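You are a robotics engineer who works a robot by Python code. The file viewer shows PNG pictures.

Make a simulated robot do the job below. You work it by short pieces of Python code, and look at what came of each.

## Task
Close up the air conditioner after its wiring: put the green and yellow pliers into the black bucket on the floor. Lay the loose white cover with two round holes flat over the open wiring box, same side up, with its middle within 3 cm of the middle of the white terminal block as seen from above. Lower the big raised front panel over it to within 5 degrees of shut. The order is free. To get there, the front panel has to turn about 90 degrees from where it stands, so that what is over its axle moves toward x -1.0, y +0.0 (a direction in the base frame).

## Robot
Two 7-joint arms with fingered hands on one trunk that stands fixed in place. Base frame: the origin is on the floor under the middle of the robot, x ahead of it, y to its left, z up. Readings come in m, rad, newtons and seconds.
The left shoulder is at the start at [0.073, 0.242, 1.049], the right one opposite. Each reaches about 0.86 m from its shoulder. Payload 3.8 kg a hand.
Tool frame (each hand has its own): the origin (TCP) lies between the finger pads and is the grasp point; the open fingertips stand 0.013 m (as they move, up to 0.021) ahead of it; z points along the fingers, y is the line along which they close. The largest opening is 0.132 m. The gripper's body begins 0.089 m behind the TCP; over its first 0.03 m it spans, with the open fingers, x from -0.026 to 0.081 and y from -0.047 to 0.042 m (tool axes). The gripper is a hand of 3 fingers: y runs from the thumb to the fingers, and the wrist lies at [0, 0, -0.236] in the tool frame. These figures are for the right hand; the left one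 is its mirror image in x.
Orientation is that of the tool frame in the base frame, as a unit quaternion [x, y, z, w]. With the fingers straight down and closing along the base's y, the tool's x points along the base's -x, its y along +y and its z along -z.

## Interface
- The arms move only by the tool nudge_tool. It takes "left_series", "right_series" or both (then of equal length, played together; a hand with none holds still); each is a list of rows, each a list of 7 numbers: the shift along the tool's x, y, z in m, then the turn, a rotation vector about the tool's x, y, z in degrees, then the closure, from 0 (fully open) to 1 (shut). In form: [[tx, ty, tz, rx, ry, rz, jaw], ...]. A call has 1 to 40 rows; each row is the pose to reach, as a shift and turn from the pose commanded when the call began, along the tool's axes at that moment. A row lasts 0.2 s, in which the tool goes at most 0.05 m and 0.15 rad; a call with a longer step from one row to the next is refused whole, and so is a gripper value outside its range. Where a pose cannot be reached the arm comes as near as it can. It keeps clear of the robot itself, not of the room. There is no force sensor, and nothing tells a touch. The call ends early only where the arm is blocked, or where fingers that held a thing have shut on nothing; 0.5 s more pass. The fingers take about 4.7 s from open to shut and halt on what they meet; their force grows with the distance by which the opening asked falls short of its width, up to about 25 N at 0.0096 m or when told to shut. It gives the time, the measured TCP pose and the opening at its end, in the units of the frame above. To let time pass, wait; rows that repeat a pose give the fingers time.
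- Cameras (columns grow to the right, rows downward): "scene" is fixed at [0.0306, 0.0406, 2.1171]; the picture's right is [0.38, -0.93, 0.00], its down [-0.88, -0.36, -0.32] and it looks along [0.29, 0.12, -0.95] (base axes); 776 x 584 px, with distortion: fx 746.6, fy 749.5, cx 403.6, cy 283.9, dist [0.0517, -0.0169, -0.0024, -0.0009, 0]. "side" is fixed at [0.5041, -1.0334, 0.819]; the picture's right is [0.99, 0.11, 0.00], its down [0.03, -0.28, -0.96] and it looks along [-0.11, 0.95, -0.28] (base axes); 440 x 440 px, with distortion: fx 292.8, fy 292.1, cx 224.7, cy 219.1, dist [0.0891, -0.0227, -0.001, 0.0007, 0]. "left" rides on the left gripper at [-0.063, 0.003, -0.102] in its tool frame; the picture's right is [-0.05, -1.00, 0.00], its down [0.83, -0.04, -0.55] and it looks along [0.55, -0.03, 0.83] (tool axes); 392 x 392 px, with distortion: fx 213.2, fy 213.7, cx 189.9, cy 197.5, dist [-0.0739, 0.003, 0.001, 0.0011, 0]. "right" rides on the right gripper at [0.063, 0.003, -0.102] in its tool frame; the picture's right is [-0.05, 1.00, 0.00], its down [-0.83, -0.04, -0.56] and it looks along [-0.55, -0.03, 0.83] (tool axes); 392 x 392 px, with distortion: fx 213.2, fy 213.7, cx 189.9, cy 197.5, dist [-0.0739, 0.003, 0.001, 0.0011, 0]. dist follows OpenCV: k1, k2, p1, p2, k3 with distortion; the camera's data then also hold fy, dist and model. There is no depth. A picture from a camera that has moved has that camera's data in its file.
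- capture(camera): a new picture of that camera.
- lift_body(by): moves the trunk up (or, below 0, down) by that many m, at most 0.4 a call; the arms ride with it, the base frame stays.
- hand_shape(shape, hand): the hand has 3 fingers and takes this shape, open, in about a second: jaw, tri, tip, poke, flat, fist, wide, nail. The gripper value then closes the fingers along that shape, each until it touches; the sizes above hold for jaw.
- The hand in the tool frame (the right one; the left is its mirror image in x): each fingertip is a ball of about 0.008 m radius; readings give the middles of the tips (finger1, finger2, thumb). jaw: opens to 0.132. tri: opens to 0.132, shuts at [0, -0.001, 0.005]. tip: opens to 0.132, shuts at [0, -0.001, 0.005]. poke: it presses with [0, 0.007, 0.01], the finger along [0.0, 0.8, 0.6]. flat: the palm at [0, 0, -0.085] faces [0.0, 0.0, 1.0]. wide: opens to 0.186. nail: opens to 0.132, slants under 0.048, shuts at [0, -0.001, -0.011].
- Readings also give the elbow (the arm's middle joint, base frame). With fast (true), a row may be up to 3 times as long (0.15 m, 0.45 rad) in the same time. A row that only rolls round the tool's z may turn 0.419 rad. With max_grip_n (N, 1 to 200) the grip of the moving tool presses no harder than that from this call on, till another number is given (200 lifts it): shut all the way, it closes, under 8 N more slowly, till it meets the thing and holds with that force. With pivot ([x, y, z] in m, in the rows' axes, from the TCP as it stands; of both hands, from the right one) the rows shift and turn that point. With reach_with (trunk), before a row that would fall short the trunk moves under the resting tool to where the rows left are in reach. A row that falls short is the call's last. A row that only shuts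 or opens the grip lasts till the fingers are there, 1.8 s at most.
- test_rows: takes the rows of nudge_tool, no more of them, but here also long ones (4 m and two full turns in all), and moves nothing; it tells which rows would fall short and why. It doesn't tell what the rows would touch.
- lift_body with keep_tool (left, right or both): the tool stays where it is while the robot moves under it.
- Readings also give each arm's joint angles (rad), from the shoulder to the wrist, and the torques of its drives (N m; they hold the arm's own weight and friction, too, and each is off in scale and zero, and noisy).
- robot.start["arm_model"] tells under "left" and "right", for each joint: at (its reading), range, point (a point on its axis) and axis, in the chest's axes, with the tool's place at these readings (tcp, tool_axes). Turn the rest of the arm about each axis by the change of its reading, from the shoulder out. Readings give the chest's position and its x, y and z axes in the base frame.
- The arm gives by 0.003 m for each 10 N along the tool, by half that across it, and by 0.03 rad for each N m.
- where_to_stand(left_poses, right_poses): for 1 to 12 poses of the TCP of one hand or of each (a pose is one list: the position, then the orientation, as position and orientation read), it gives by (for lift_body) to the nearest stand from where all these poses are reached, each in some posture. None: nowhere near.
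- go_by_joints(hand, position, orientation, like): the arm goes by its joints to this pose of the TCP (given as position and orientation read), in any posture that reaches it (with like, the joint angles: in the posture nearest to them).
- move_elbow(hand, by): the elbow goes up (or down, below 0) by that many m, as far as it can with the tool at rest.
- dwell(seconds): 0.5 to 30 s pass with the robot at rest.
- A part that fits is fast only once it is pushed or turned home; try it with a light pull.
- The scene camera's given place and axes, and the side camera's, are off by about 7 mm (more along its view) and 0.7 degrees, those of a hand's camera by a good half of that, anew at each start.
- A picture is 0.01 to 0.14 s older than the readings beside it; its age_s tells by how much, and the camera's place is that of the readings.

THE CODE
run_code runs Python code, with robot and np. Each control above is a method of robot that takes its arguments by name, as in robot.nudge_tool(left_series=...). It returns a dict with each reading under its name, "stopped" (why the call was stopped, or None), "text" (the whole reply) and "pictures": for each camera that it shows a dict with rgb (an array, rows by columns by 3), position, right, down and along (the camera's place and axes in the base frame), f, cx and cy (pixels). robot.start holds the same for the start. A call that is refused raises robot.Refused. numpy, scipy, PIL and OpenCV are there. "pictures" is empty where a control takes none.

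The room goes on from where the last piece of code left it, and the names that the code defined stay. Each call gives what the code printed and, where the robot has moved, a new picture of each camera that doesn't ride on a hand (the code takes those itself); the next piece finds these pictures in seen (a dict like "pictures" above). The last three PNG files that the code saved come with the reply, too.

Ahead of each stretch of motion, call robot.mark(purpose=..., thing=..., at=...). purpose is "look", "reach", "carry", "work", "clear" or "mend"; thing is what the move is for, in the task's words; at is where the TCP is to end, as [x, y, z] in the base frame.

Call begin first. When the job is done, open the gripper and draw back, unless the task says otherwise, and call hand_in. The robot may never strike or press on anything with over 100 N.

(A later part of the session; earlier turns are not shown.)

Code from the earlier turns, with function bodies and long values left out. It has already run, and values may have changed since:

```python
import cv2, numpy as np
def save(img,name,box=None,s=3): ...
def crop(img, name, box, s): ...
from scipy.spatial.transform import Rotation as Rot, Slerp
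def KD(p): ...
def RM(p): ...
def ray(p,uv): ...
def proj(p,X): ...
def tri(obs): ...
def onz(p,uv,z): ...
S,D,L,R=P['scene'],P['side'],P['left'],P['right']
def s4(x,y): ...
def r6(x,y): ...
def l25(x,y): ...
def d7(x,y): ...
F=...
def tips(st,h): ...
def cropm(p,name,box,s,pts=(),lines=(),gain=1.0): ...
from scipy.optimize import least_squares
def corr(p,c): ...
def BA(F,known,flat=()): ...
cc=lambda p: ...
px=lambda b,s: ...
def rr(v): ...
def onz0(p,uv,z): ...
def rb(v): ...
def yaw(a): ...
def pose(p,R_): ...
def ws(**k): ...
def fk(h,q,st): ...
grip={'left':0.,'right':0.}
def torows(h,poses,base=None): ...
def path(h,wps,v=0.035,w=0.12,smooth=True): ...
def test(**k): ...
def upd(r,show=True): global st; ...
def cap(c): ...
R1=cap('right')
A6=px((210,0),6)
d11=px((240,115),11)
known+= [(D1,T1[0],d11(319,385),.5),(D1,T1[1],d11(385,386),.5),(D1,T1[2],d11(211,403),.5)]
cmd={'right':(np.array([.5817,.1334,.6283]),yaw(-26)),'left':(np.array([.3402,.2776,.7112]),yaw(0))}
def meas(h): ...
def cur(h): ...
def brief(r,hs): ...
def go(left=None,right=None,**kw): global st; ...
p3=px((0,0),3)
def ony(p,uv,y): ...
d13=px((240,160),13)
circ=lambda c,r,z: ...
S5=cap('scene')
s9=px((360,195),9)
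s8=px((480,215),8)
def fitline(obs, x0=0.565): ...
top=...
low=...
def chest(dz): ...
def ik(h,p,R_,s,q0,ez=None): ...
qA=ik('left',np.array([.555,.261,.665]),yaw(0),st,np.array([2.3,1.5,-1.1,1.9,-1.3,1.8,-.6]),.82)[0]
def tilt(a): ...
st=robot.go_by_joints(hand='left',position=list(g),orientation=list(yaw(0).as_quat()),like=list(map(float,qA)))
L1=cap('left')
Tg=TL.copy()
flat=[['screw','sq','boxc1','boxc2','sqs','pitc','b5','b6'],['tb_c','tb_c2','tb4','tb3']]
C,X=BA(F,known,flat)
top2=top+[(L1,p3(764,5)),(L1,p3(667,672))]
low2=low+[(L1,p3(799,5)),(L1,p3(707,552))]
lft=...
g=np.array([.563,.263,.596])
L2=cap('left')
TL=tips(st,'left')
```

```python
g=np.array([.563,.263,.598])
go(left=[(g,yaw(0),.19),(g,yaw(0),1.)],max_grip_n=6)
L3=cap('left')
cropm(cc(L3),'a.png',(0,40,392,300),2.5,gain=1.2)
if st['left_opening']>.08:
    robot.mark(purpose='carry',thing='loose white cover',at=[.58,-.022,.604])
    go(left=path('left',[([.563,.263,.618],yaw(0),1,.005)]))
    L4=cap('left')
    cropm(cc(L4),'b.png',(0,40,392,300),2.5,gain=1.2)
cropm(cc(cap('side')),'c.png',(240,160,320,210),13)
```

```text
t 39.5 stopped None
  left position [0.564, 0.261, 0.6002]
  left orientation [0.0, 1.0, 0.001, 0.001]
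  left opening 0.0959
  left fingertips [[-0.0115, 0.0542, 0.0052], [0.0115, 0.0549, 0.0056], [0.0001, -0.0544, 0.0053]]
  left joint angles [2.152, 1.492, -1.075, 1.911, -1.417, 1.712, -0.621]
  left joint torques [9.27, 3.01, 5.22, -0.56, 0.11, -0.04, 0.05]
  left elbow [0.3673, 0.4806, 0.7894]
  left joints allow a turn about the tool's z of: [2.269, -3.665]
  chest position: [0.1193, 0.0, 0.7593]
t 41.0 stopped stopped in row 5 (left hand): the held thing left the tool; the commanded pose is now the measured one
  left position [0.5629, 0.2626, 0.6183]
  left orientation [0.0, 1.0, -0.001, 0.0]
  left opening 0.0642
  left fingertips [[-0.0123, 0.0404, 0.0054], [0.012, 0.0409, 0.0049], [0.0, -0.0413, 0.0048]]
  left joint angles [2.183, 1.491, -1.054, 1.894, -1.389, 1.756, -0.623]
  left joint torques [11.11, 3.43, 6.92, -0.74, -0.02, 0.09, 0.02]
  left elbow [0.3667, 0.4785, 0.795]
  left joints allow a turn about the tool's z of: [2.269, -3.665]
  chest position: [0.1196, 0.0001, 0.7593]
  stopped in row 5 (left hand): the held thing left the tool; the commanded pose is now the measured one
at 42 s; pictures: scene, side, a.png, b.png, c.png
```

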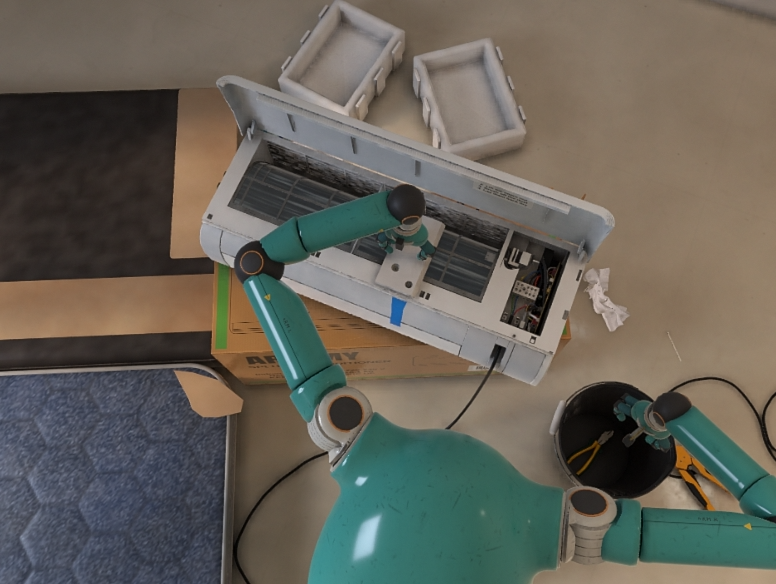

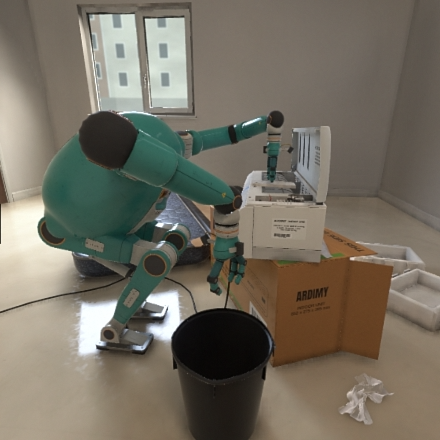

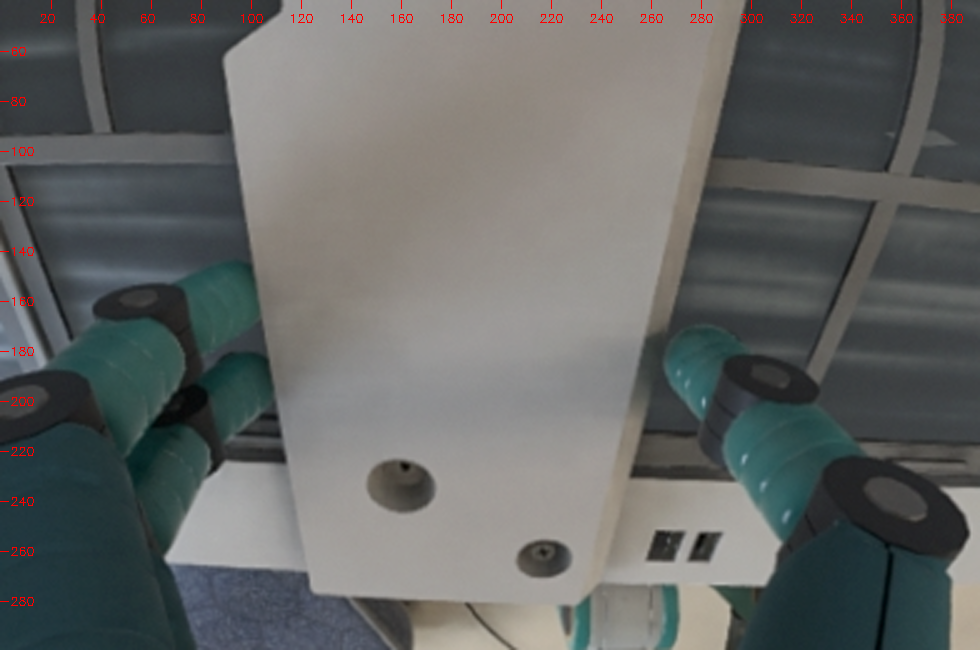

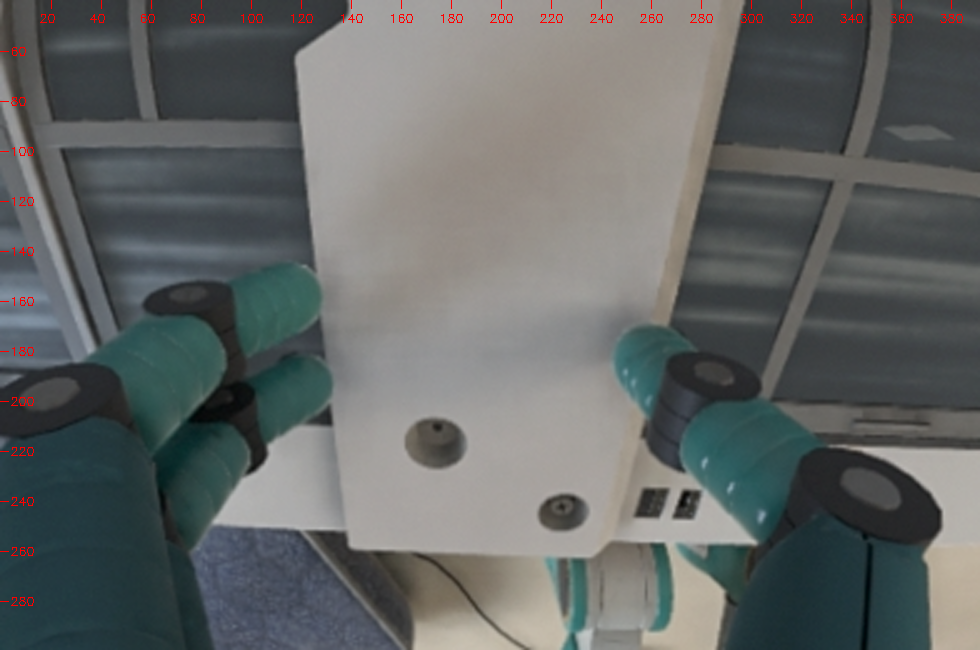

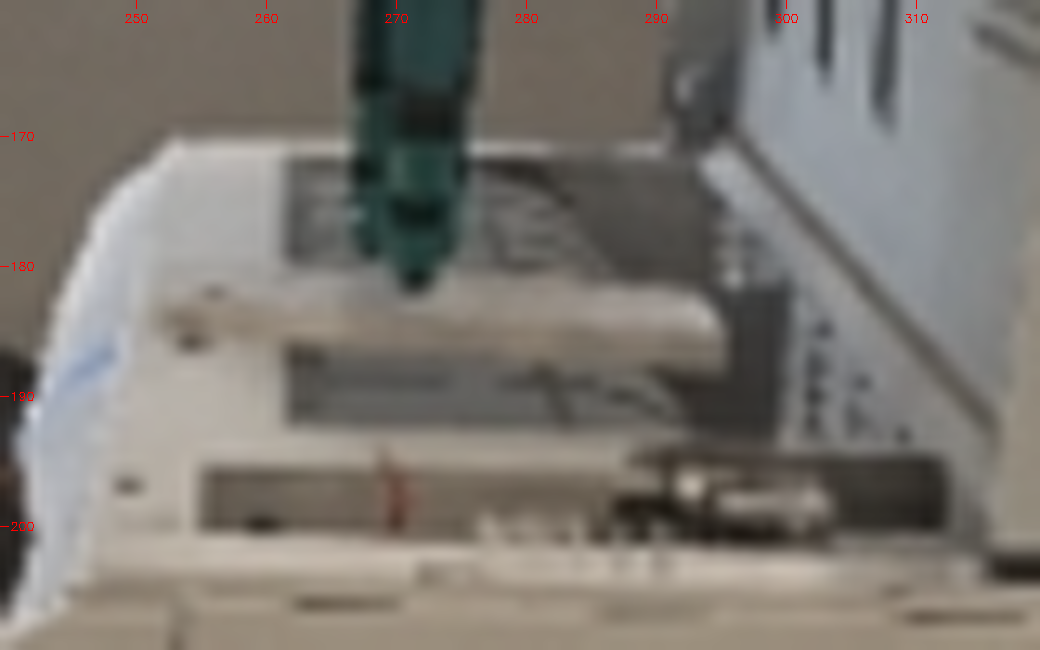

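```python
c25=px((0,40),2.5)
yl=onz(cc(L4),c25(325,340),.601); yr=onz(cc(L4),c25(676,310),.589); print(yl,yr,onz(cc(L4),c25(435,442),.6),onz(cc(L4),c25(563,511),.601))
yc=(yl[1]+yr[1])/2
Rg=Rot.from_euler('x',1.2,degrees=True)*yaw(0)
print(Rg.apply([0,-.055,.005]),Rg.apply([0,.055,.005]))
g=np.array([.552,yc+.001,.599])
robot.mark(purpose='mend',thing='loose white cover',at=list(g))
p0=cmd['left'][0]
rows=[(p0,cmd['left'][1],.2)]; grip['left']=.2
rows+=path('left',[([g[0],g[1],.607],Rg,.2,.01),(g,Rg,.2,.004)])
go(left=rows,max_grip_n=14)
go(left=[(g,Rg,1.),(g,Rg,1.)])
L5=cap('left')
cropm(cc(L5),'a.png',(0,40,392,300),3,gain=1.2)
cropm(cc(cap('side')),'c.png',(240,160,320,210),13)
```

```text
[0.5532 0.2993 0.601 ] [0.5614 0.2052 0.589 ] [0.5201 0.2704 0.6   ] [0.4944 0.2286 0.601 ]
[ 0.         -0.05488323 -0.00615074] [ 0.          0.05509265 -0.00384707]
t 44.0 stopped None
  left position [0.554, 0.2525, 0.5997]
  left orientation [0.001, 1.0, 0.01, 0.001]
  left opening 0.1022
  left fingertips [[-0.0122, 0.0607, 0.0042], [0.0118, 0.0605, 0.0048], [-0.0005, -0.0617, 0.004]]
  left joint angles [2.154, 1.478, -1.066, 1.957, -1.419, 1.73, -0.562]
  left joint torques [10.11, 4.13, 6.65, -0.21, 0.06, 0.01, -0.01]
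  left elbow [0.3723, 0.4825, 0.7917]
  left joints allow a turn about the tool's z of: [2.443, -3.491]
  chest position: [0.1195, 0.0001, 0.7593]
t 45.7 stopped None
  left position [0.5543, 0.2528, 0.6013]
  left orientation [0.001, 1.0, 0.007, 0.002]
  left opening 0.0794
  left fingertips [[-0.0113, 0.0466, 0.005], [0.0121, 0.046, 0.0045], [0.0004, -0.0521, 0.0038]]
  left joint angles [2.154, 1.48, -1.063, 1.957, -1.417, 1.726, -0.564]
  left joint torques [9.72, 3.5, 5.61, -0.54, 0.08, 0.06, -0.01]
  left elbow [0.3708, 0.481, 0.7902]
  left joints allow a turn about the tool's z of: [2.443, -3.491]
  chest position: [0.1194, 0.0001, 0.7593]
at 46 s; pictures: scene, side, a.png, c.png
```

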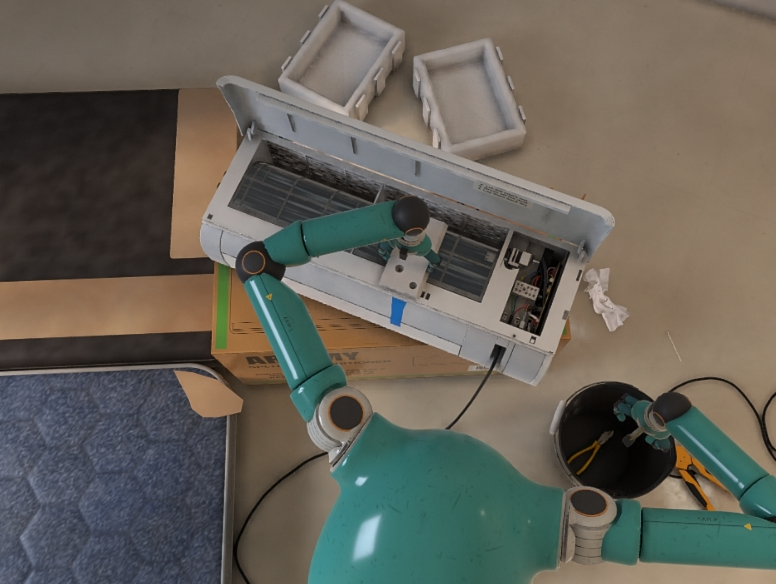

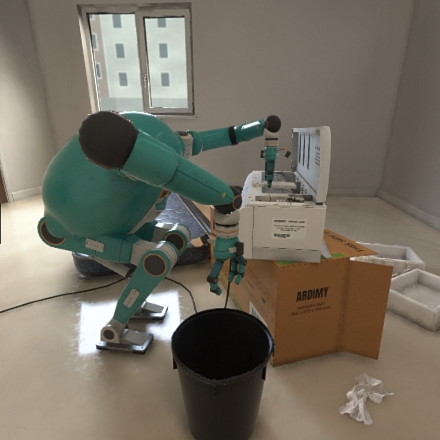

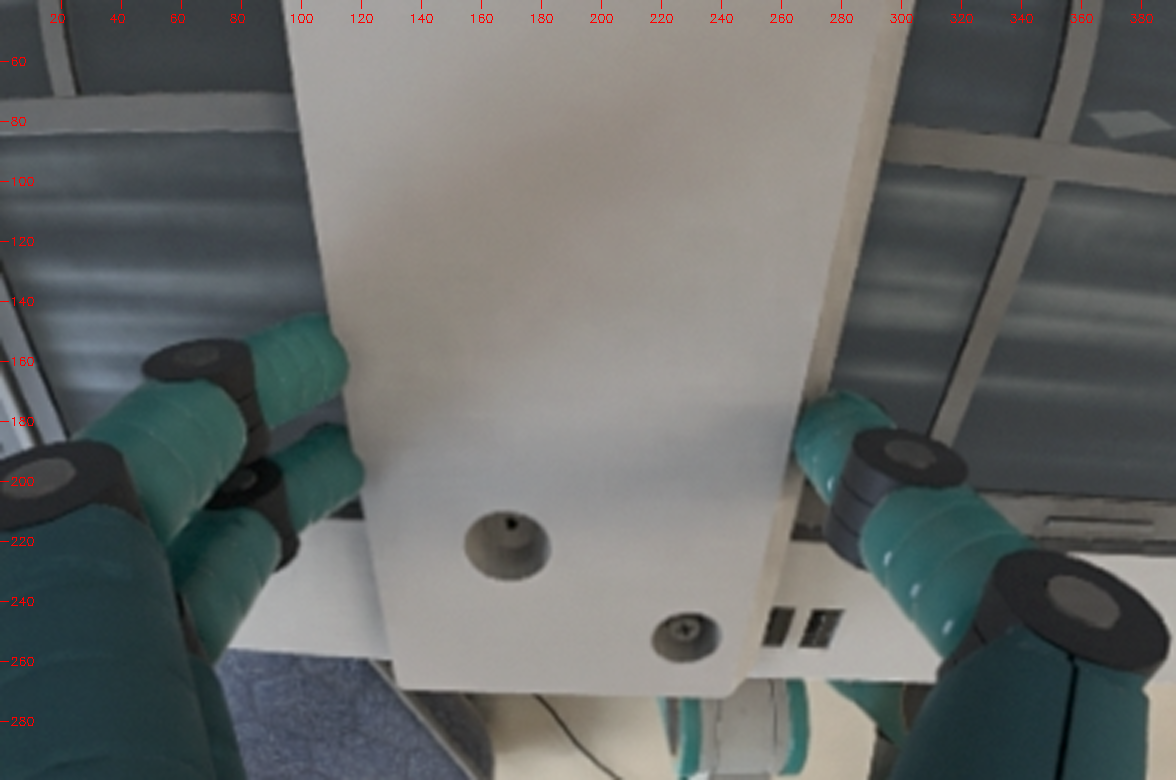

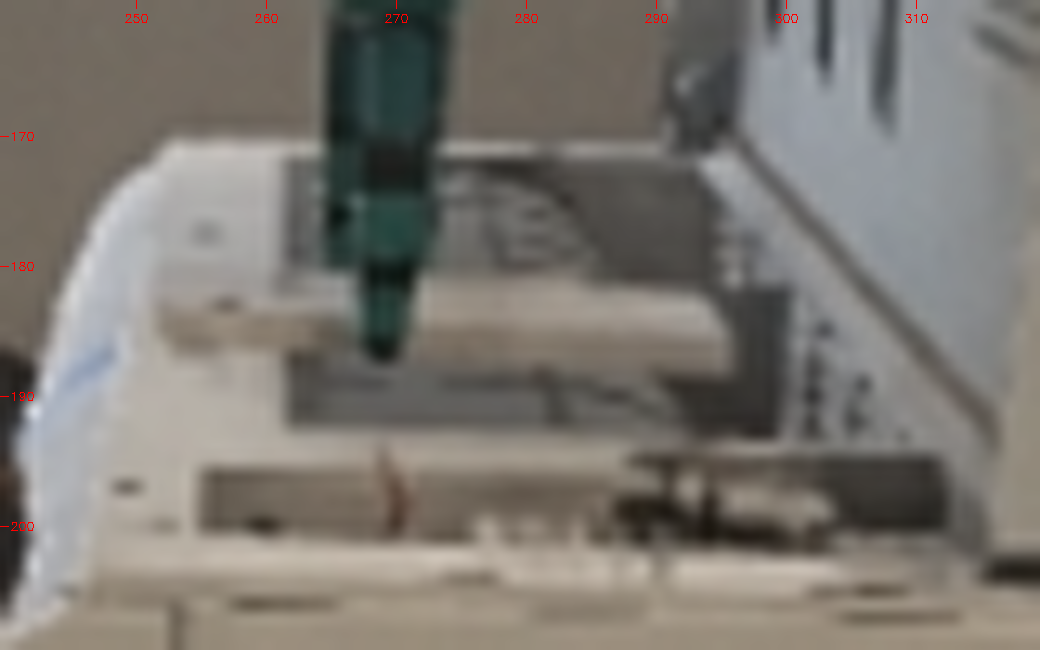

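```python
robot.mark(purpose='carry',thing='loose white cover',at=[.57,-.018,.604])
go(left=path('left',[([g[0],g[1],.62],Rg,1,.005)]))
L6=cap('left')
cropm(cc(L6),'a.png',(0,40,392,300),3,gain=1.2)
cropm(cc(cap('side')),'c.png',(240,160,320,210),13)
```

```text
t 47.6 stopped None
  left position [0.552, 0.2536, 0.6189]
  left orientation [0.0, 1.0, 0.009, 0.002]
  left opening 0.0667
  left fingertips [[-0.012, 0.0394, 0.0052], [0.0119, 0.0393, 0.0049], [0.0001, -0.0447, 0.0036]]
  left joint angles [2.187, 1.48, -1.044, 1.944, -1.391, 1.775, -0.564]
  left joint torques [11.79, 3.0, 6.91, -1.0, 0.11, 0.21, 0.04]
  left elbow [0.3697, 0.479, 0.7947]
  left joints allow a turn about the tool's z of: [2.443, -3.491]
  chest position: [0.1196, 0.0001, 0.7593]
at 48 s; pictures: scene, side, a.png, c.png
```

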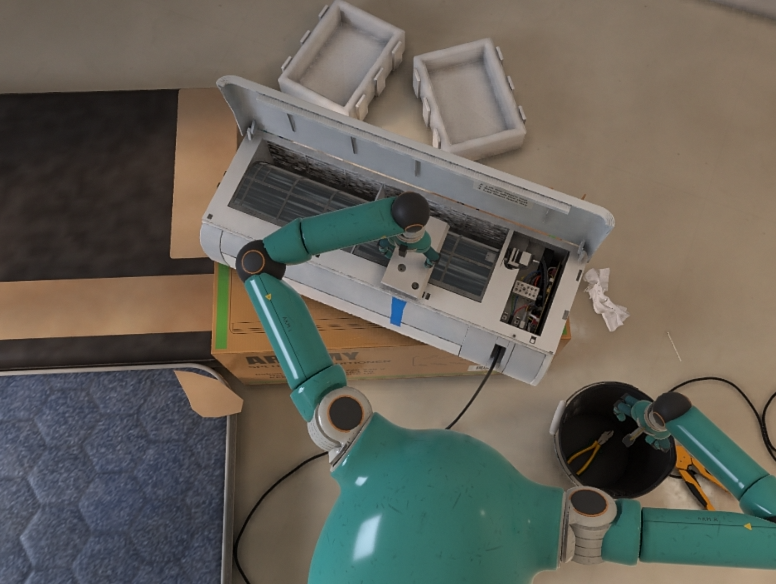

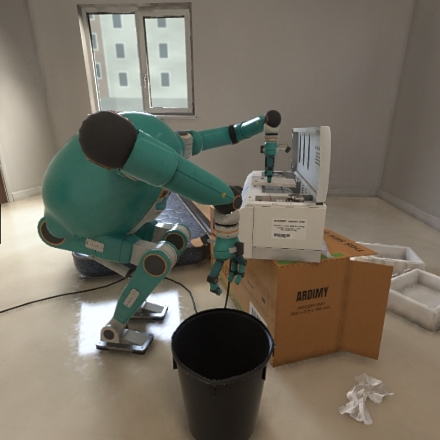

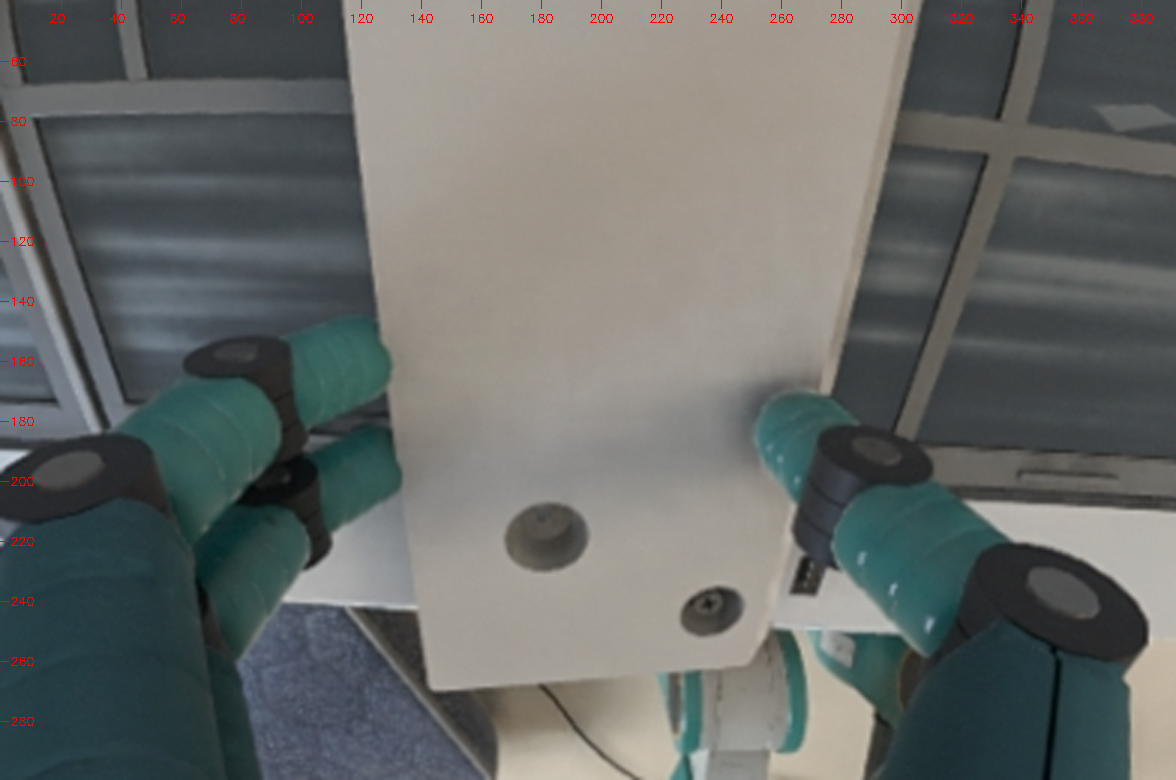

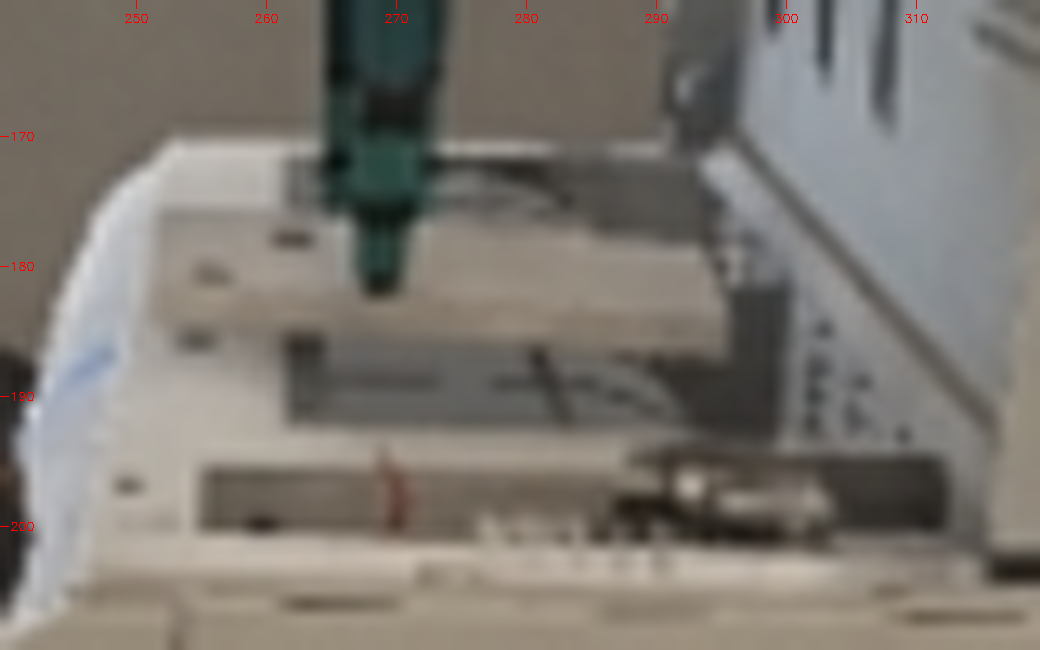

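```python
r=robot.capture(camera='left'); print(r['text'])
L7=cap('left');S7=cap('scene');D7=cap('side')
cropm(cc(L7),'a.png',(0,0,392,300),3,tips(st,'left'),gain=1.2)
cropm(cc(S7),'b.png',(360,195,470,320),8)
cropm(cc(D7),'c.png',(240,160,320,210),13,tips(st,'left'))
```

```text
taken
at 48 s; pictures: a.png, b.png, c.png
```

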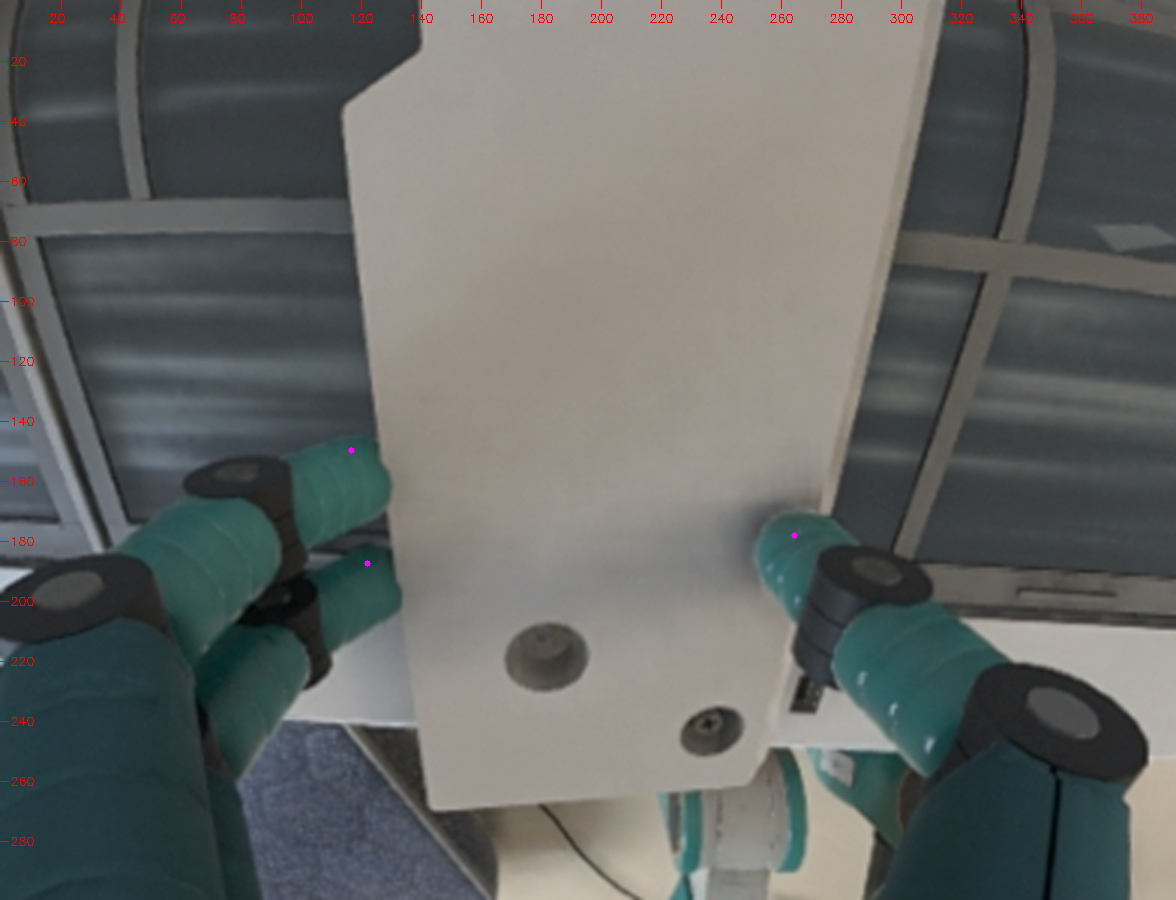

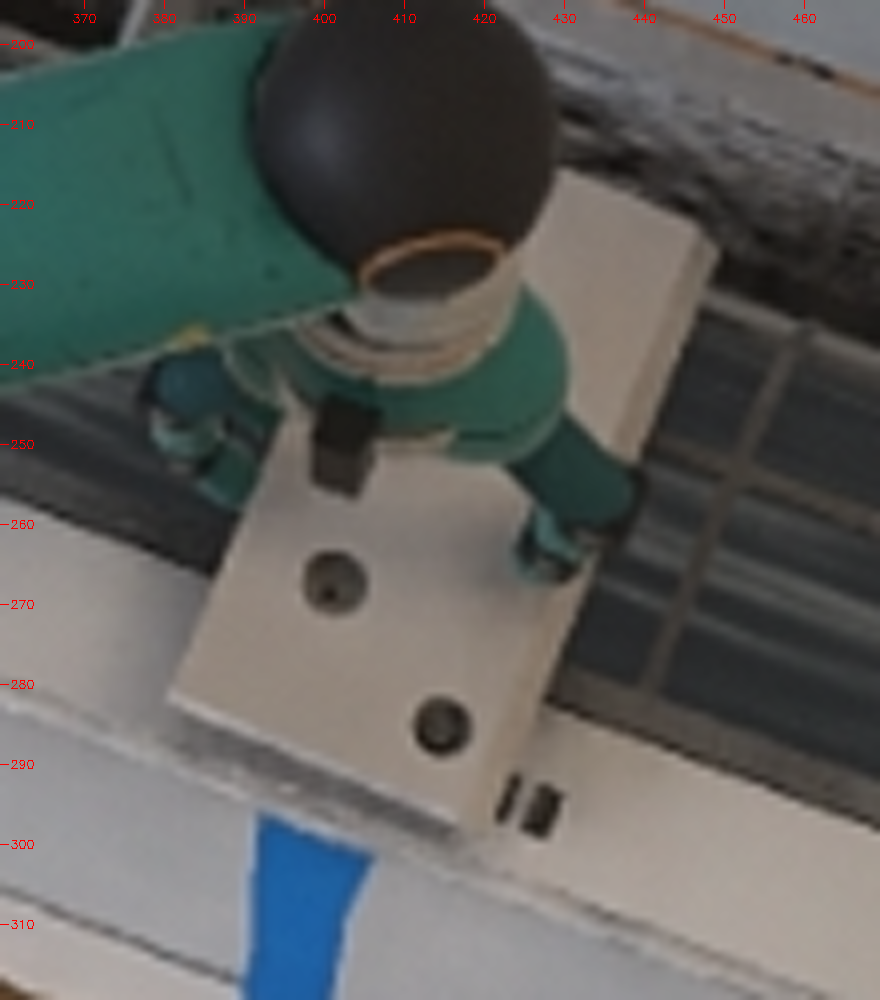

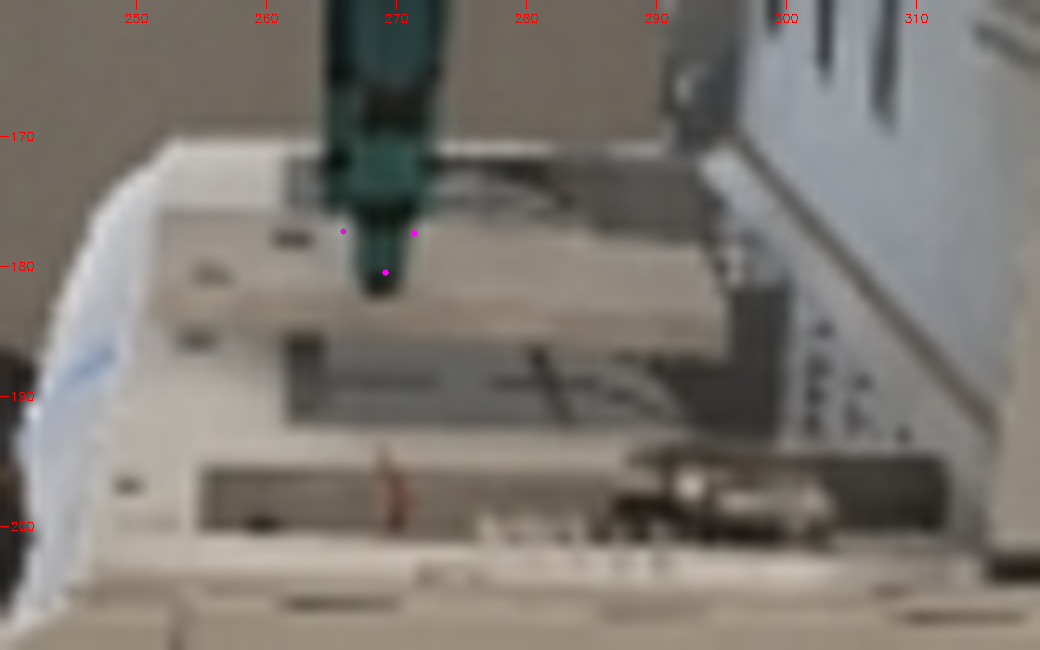

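```python
c0=np.array([.5655,.262,0])
CM={k:np.array(v)-c0 for k,v in dict(h1=(.4945,.2382,0),h2=(.5203,.2797,0),n1=(.6244,.2970,0),n2=(.6172,.3087,0),nr=(.4735,.2243,0),nl=(.4735,.3087,0),fr=(.657,.2245,0),fl=(.657,.2968,0),lf=(.657,.2155,-.010),ln=(.4735,.2155,-.010)).items()}
def fitcover(obs,x0):
    def res(v):
        Rr=Rot.from_rotvec(v[3:]);return np.concatenate([proj(cc(p),v[:3]+Rr.apply(CM[k]))[0]-u for p,k,u in obs])
    o=least_squares(res,np.r_[x0,0,0,0],loss='soft_l1',x_scale=.01); Rr=Rot.from_rotvec(o.x[3:])
    print('mid',o.x[:3].round(4),'rot deg',np.degrees(o.x[3:]).round(1),'res',np.abs(o.fun).max().round(1))
    for k in CM: print(' ',k,(o.x[:3]+Rr.apply(CM[k])).round(4))
    return o.x[:3],Rr
s8b=px((360,195),8)
pc,Rc_=fitcover([(L7,'h1',p3(712,731)),(L7,'h2',p3(546,656)),(L7,'n1',p3(422,51)),(L7,'n2',p3(342,109)),(L7,'nl',p3(428,811)),(L7,'nr',p3(749,785)),(S7,'h1',s8b(442,725)),(S7,'h2',s8b(335,583)),(S7,'fr',s8b(699,221)),(S7,'lf',s8b(721,251)),(S7,'nl',s8b(169,690)),(D7,'h2',d13(292,238)),(D7,'h1',d13(211,274)),(D7,'lf',d13(731,360))],[.565,.245,.61])
print(Rc_.inv().apply(tips(st,'left')-pc).round(4))
```

```text
mid [0.5656 0.24   0.6122] rot deg [8.2 2.5 1.4] res 0.9
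  h1 [0.4951 0.2146 0.6118]
  h2 [0.52   0.2563 0.6166]
  n1 [0.6236 0.2763 0.6148]
  n2 [0.6162 0.2877 0.6168]
  nr [0.4745 0.2002 0.6106]
  nl [0.4727 0.2838 0.6227]
  fr [0.6577 0.2054 0.6031]
  fl [0.6562 0.277  0.6134]
  lf [0.6575 0.1979 0.5919]
  ln [0.4742 0.1929 0.5995]
[[-0.0002  0.0528 -0.0054]
 [-0.0241  0.0533 -0.0063]
 [-0.0146 -0.0301  0.006 ]]
at 48 s; pictures: none, as the robot has not moved
```

```python
print('rib lo',tri([(cc(R),r6(328,1012)),(cc(D),d11(827,213))]),'rib hi',tri([(cc(R),r6(329,1050)),(cc(D),d11(827,140))]))
pm,Rm=meas('left')
rel_p=Rm.inv().apply(pc-pm); rel_R=Rm.inv()*Rc_
def hand_for(pc_,Rc2):
    Rh=Rc2*rel_R.inv(); return np.array(pc_)-Rh.apply(rel_p),Rh
Rt=Rot.from_euler('z',-3,degrees=True)
w1=hand_for([.566,.232,.619],Rot.from_rotvec(np.radians([2,0.5,1])))
w2=hand_for([.572,.12,.618],Rot.from_euler('z',-1,degrees=True))
w3=hand_for([.584,-.021,.615],Rt)
print(w1[0],w2[0],w3[0],w3[1].as_matrix().round(3))
rows=path('left',[(*w1,1,.004),(*w2,1,.018),(*w3,1,.018)],w=.03)
t=test(left=rows);print(len(rows),t)
robot.mark(purpose='carry',thing='loose white cover',at=list(hand_for([.585,-.022,.602],Rt)[0]))
if t.startswith('every'): go(left=rows)
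L8=cap('left');S8=cap('scene');D8=cap('side')
cropm(cc(L8),'a.png',(0,0,392,300),3,gain=1.2)
cropm(cc(S8),'b.png',(480,215,620,360),7)
cropm(cc(D8),'c.png',(240,165,325,215),12)
```

```text
rib lo (array([ 0.6815, -0.0218,  0.806 ]), [0.0045, 0.0045]) rib hi (array([ 0.6791, -0.0227,  0.8259]), [0.0044, 0.0044])
[0.55233908 0.24626504 0.6236856 ] [0.55881111 0.13488678 0.6220625 ] [ 0.57133868 -0.005662    0.6190625 ] [[-0.996  0.078  0.039]
 [ 0.073  0.989 -0.127]
 [-0.049 -0.124 -0.991]]
18 every row is in reach
left fingertips at the last pose, as now bent (base frame): [[0.587, 0.031, 0.61], [0.563, 0.033, 0.609], [0.569, -0.051, 0.621]]
t 52.3 stopped None
  left position [0.573, -0.0048, 0.6208]
  left orientation [0.039, 0.997, -0.065, 0.022]
  left opening 0.0667
  left fingertips [[-0.012, 0.0394, 0.0052], [0.0119, 0.0393, 0.0049], [0.0001, -0.0447, 0.0036]]
  left joint angles [2.354, 0.836, -1.131, 1.682, -1.494, 1.663, -0.265]
  left joint torques [15.52, 3.1, 7.37, -0.08, -0.05, -0.18, 0.06]
  left elbow [0.4813, 0.3073, 0.7869]
  left joints allow a turn about the tool's z of: [2.618, -3.316]
  chest position: [0.1189, 0.0005, 0.7584]
at 52 s; pictures: scene, side, a.png, b.png, c.png
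```

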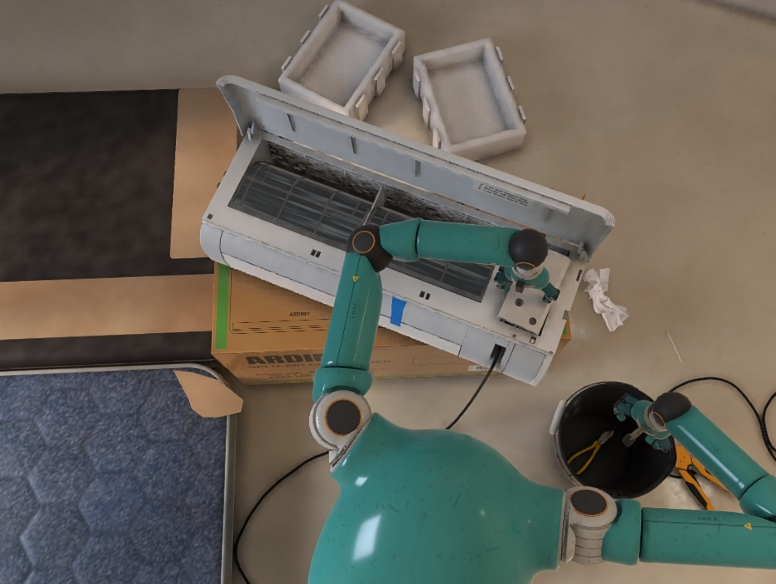

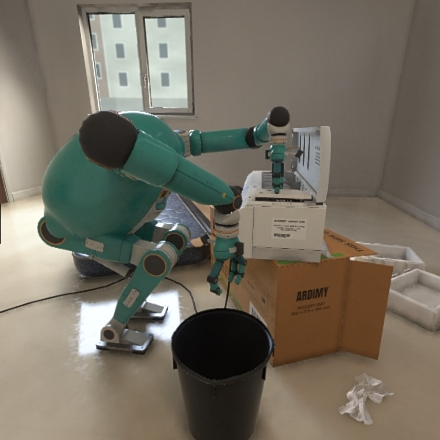

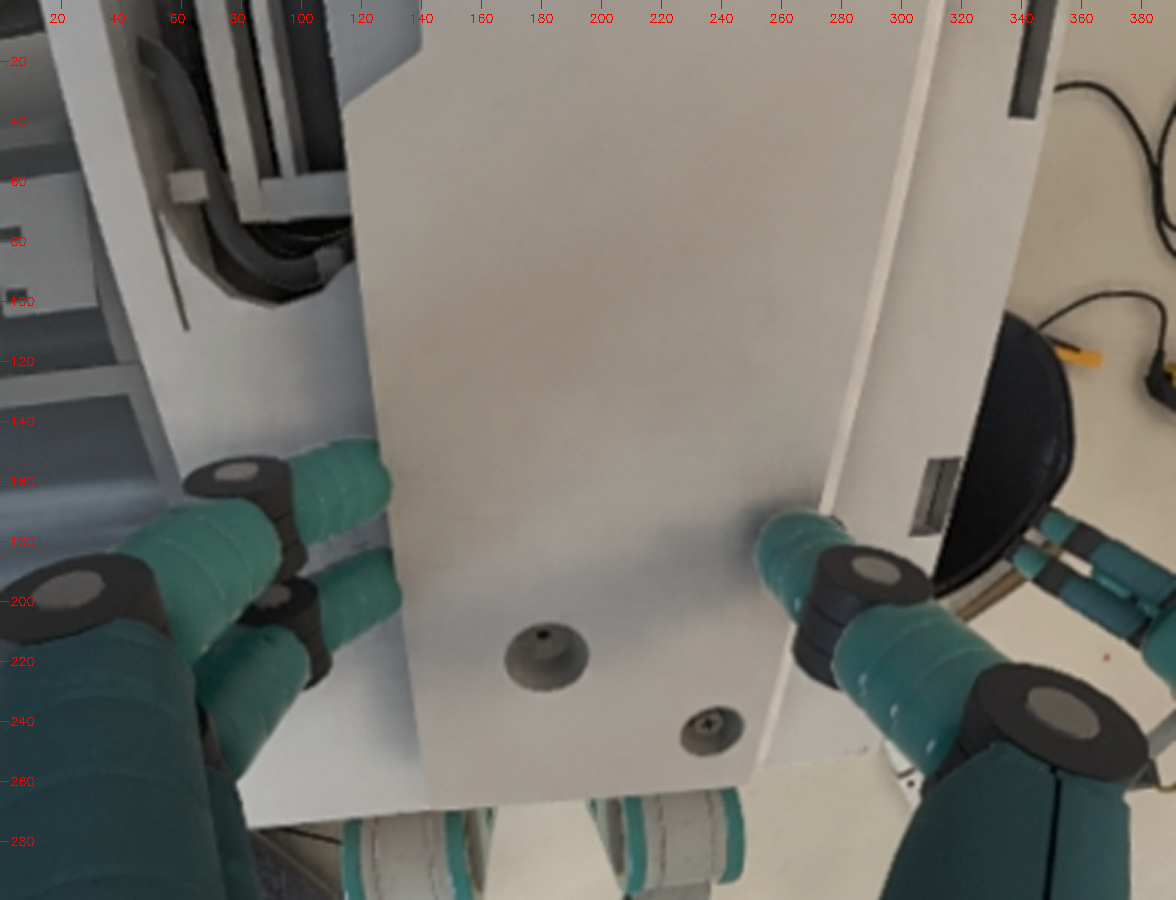

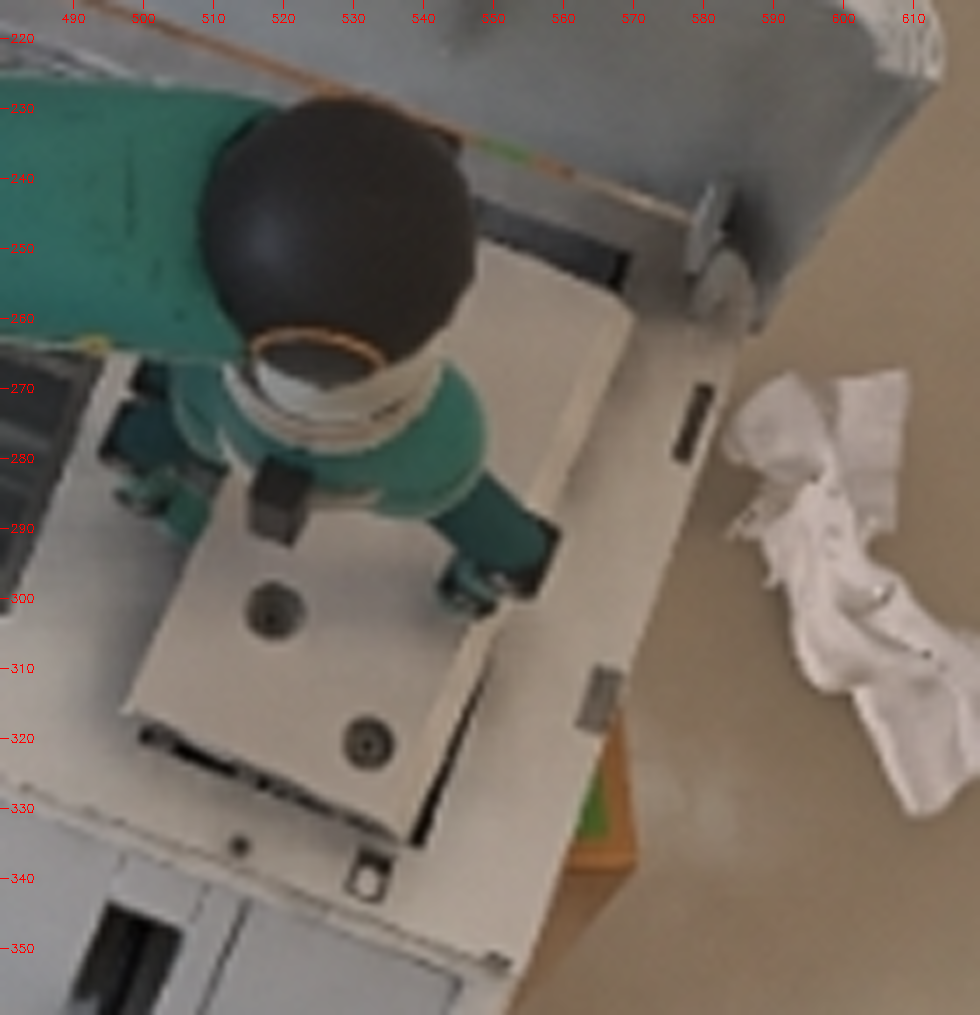

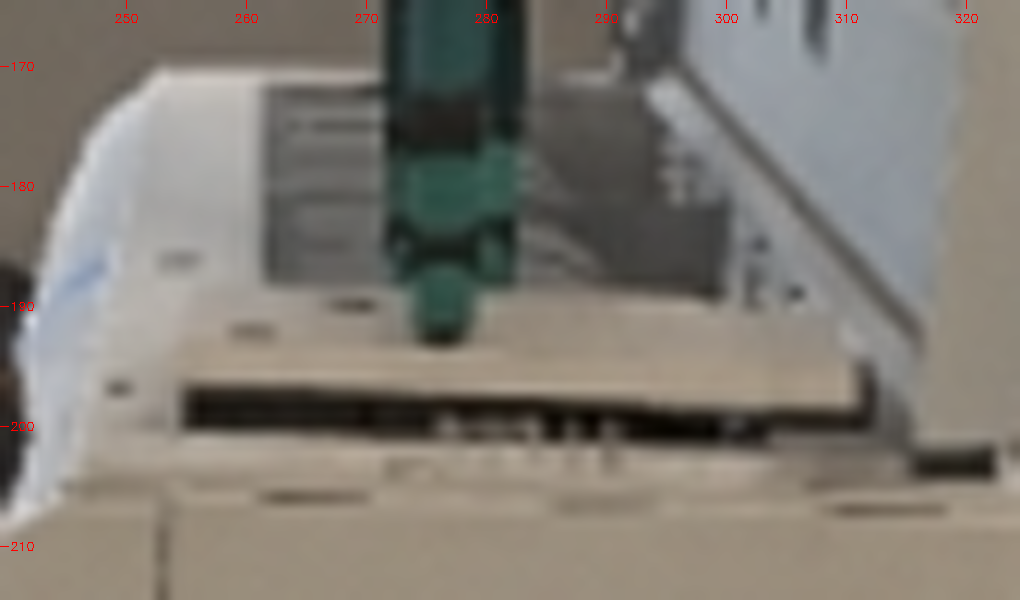

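```python
s7b=px((480,215),7); d12b=px((240,165),12)
pc2,Rc2=fitcover([(L8,'h1',p3(712,731)),(L8,'h2',p3(546,656)),(L8,'n1',p3(422,51)),(L8,'n2',p3(342,109)),(L8,'nl',p3(428,811)),(L8,'nr',p3(749,785)),(S8,'h1',s7b(369,743)),(S8,'h2',s7b(274,610)),(S8,'fr',s7b(611,291)),(S8,'lf',s7b(637,316)),(S8,'nl',s7b(125,706)),(S8,'ln',s7b(408,843)),(D8,'h2',d12b(352,305)),(D8,'h1',d12b(252,331)),(D8,'lf',d12b(860,411)),(D8,'ln',d12b(185,386))],[.585,-.02,.615])
pm,Rm=meas('left'); print('pred',pm+Rm.apply(rel_p),np.degrees((Rm*rel_R).as_rotvec()))
print('scene only',[ (onz(cc(S8),s7b(*u),.616)-Rc2.apply(CM[k])).round(4) for k,u in [('h1',(369,743)),('h2',(274,610)),('fr',(611,291)),('nl',(125,706))]])
print('tb',(X['tb_c']+X['tb_c2']+X['tb3']+X['tb4'])/4)
```

```text
mid [ 0.5855 -0.0216  0.6151] rot deg [-0.5  0.3 -3. ] res 1.9
  h1 [ 0.5134 -0.0417  0.6157]
  h2 [ 0.5413 -0.0016  0.6152]
  n1 [0.6462 0.0103 0.6145]
  n2 [0.6396 0.0223 0.6144]
  nr [ 0.4917 -0.0545  0.6159]
  nl [0.4961 0.0298 0.6152]
  fr [ 0.675  -0.0638  0.6149]
  fl [0.6787 0.0084 0.6143]
  lf [ 0.6744 -0.0729  0.6049]
  ln [ 0.4912 -0.0634  0.606 ]
pred [ 0.58562399 -0.02018367  0.61679445] [-2.19143002e-01  2.25096202e-03 -3.13711588e+00]
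scene only [array([ 0.5871, -0.0221,  0.6154]), array([ 0.5875, -0.0221,  0.6159]), array([ 0.5888, -0.021 ,  0.6162]), array([ 0.5876, -0.0224,  0.6159])]
tb [ 0.585775 -0.00775   0.58265 ]
at 52 s; pictures: none, as the robot has not moved
```

```python
p0,R0=cmd['left']; piv=tips(st,'left')[:2].mean(0)
dR=Rot.from_euler('x',2.0,degrees=True)
gp=piv+dR.apply(p0-piv)+np.array([-.002,-.0012,-.011]); gR=dR*R0
go(left=path('left',[(gp,gR,1,.004)]))
print(tips(st,'left'))
L9=cap('left');S9=cap('scene');D9=cap('side')
cropm(cc(L9),'a.png',(0,0,392,300),3,gain=1.2)
cropm(cc(S9),'b.png',(480,215,620,360),7)
cropm(cc(D9),'c.png',(240,165,325,215),12)
```

```text
t 53.4 stopped None
  left position [0.5708, -0.0066, 0.6083]
  left orientation [0.039, 0.998, -0.048, 0.022]
  left opening 0.0667
  left fingertips [[-0.012, 0.0394, 0.0052], [0.0119, 0.0393, 0.0049], [0.0001, -0.0447, 0.0036]]
  left joint angles [2.353, 0.813, -1.155, 1.677, -1.515, 1.674, -0.253]
  left joint torques [14.61, 2.01, 5.82, 0.0, -0.01, 0.03, 0.03]
  left elbow [0.4814, 0.2988, 0.7798]
  left joints allow a turn about the tool's z of: [2.618, -3.316]
  chest position: [0.1187, 0.0005, 0.7584]
[[ 0.58610998  0.03108322  0.59999461]
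 [ 0.56228575  0.03282266  0.59916373]
 [ 0.56727205 -0.05130156  0.6089199 ]]
at 53 s; pictures: scene, side, a.png, b.png, c.png
```

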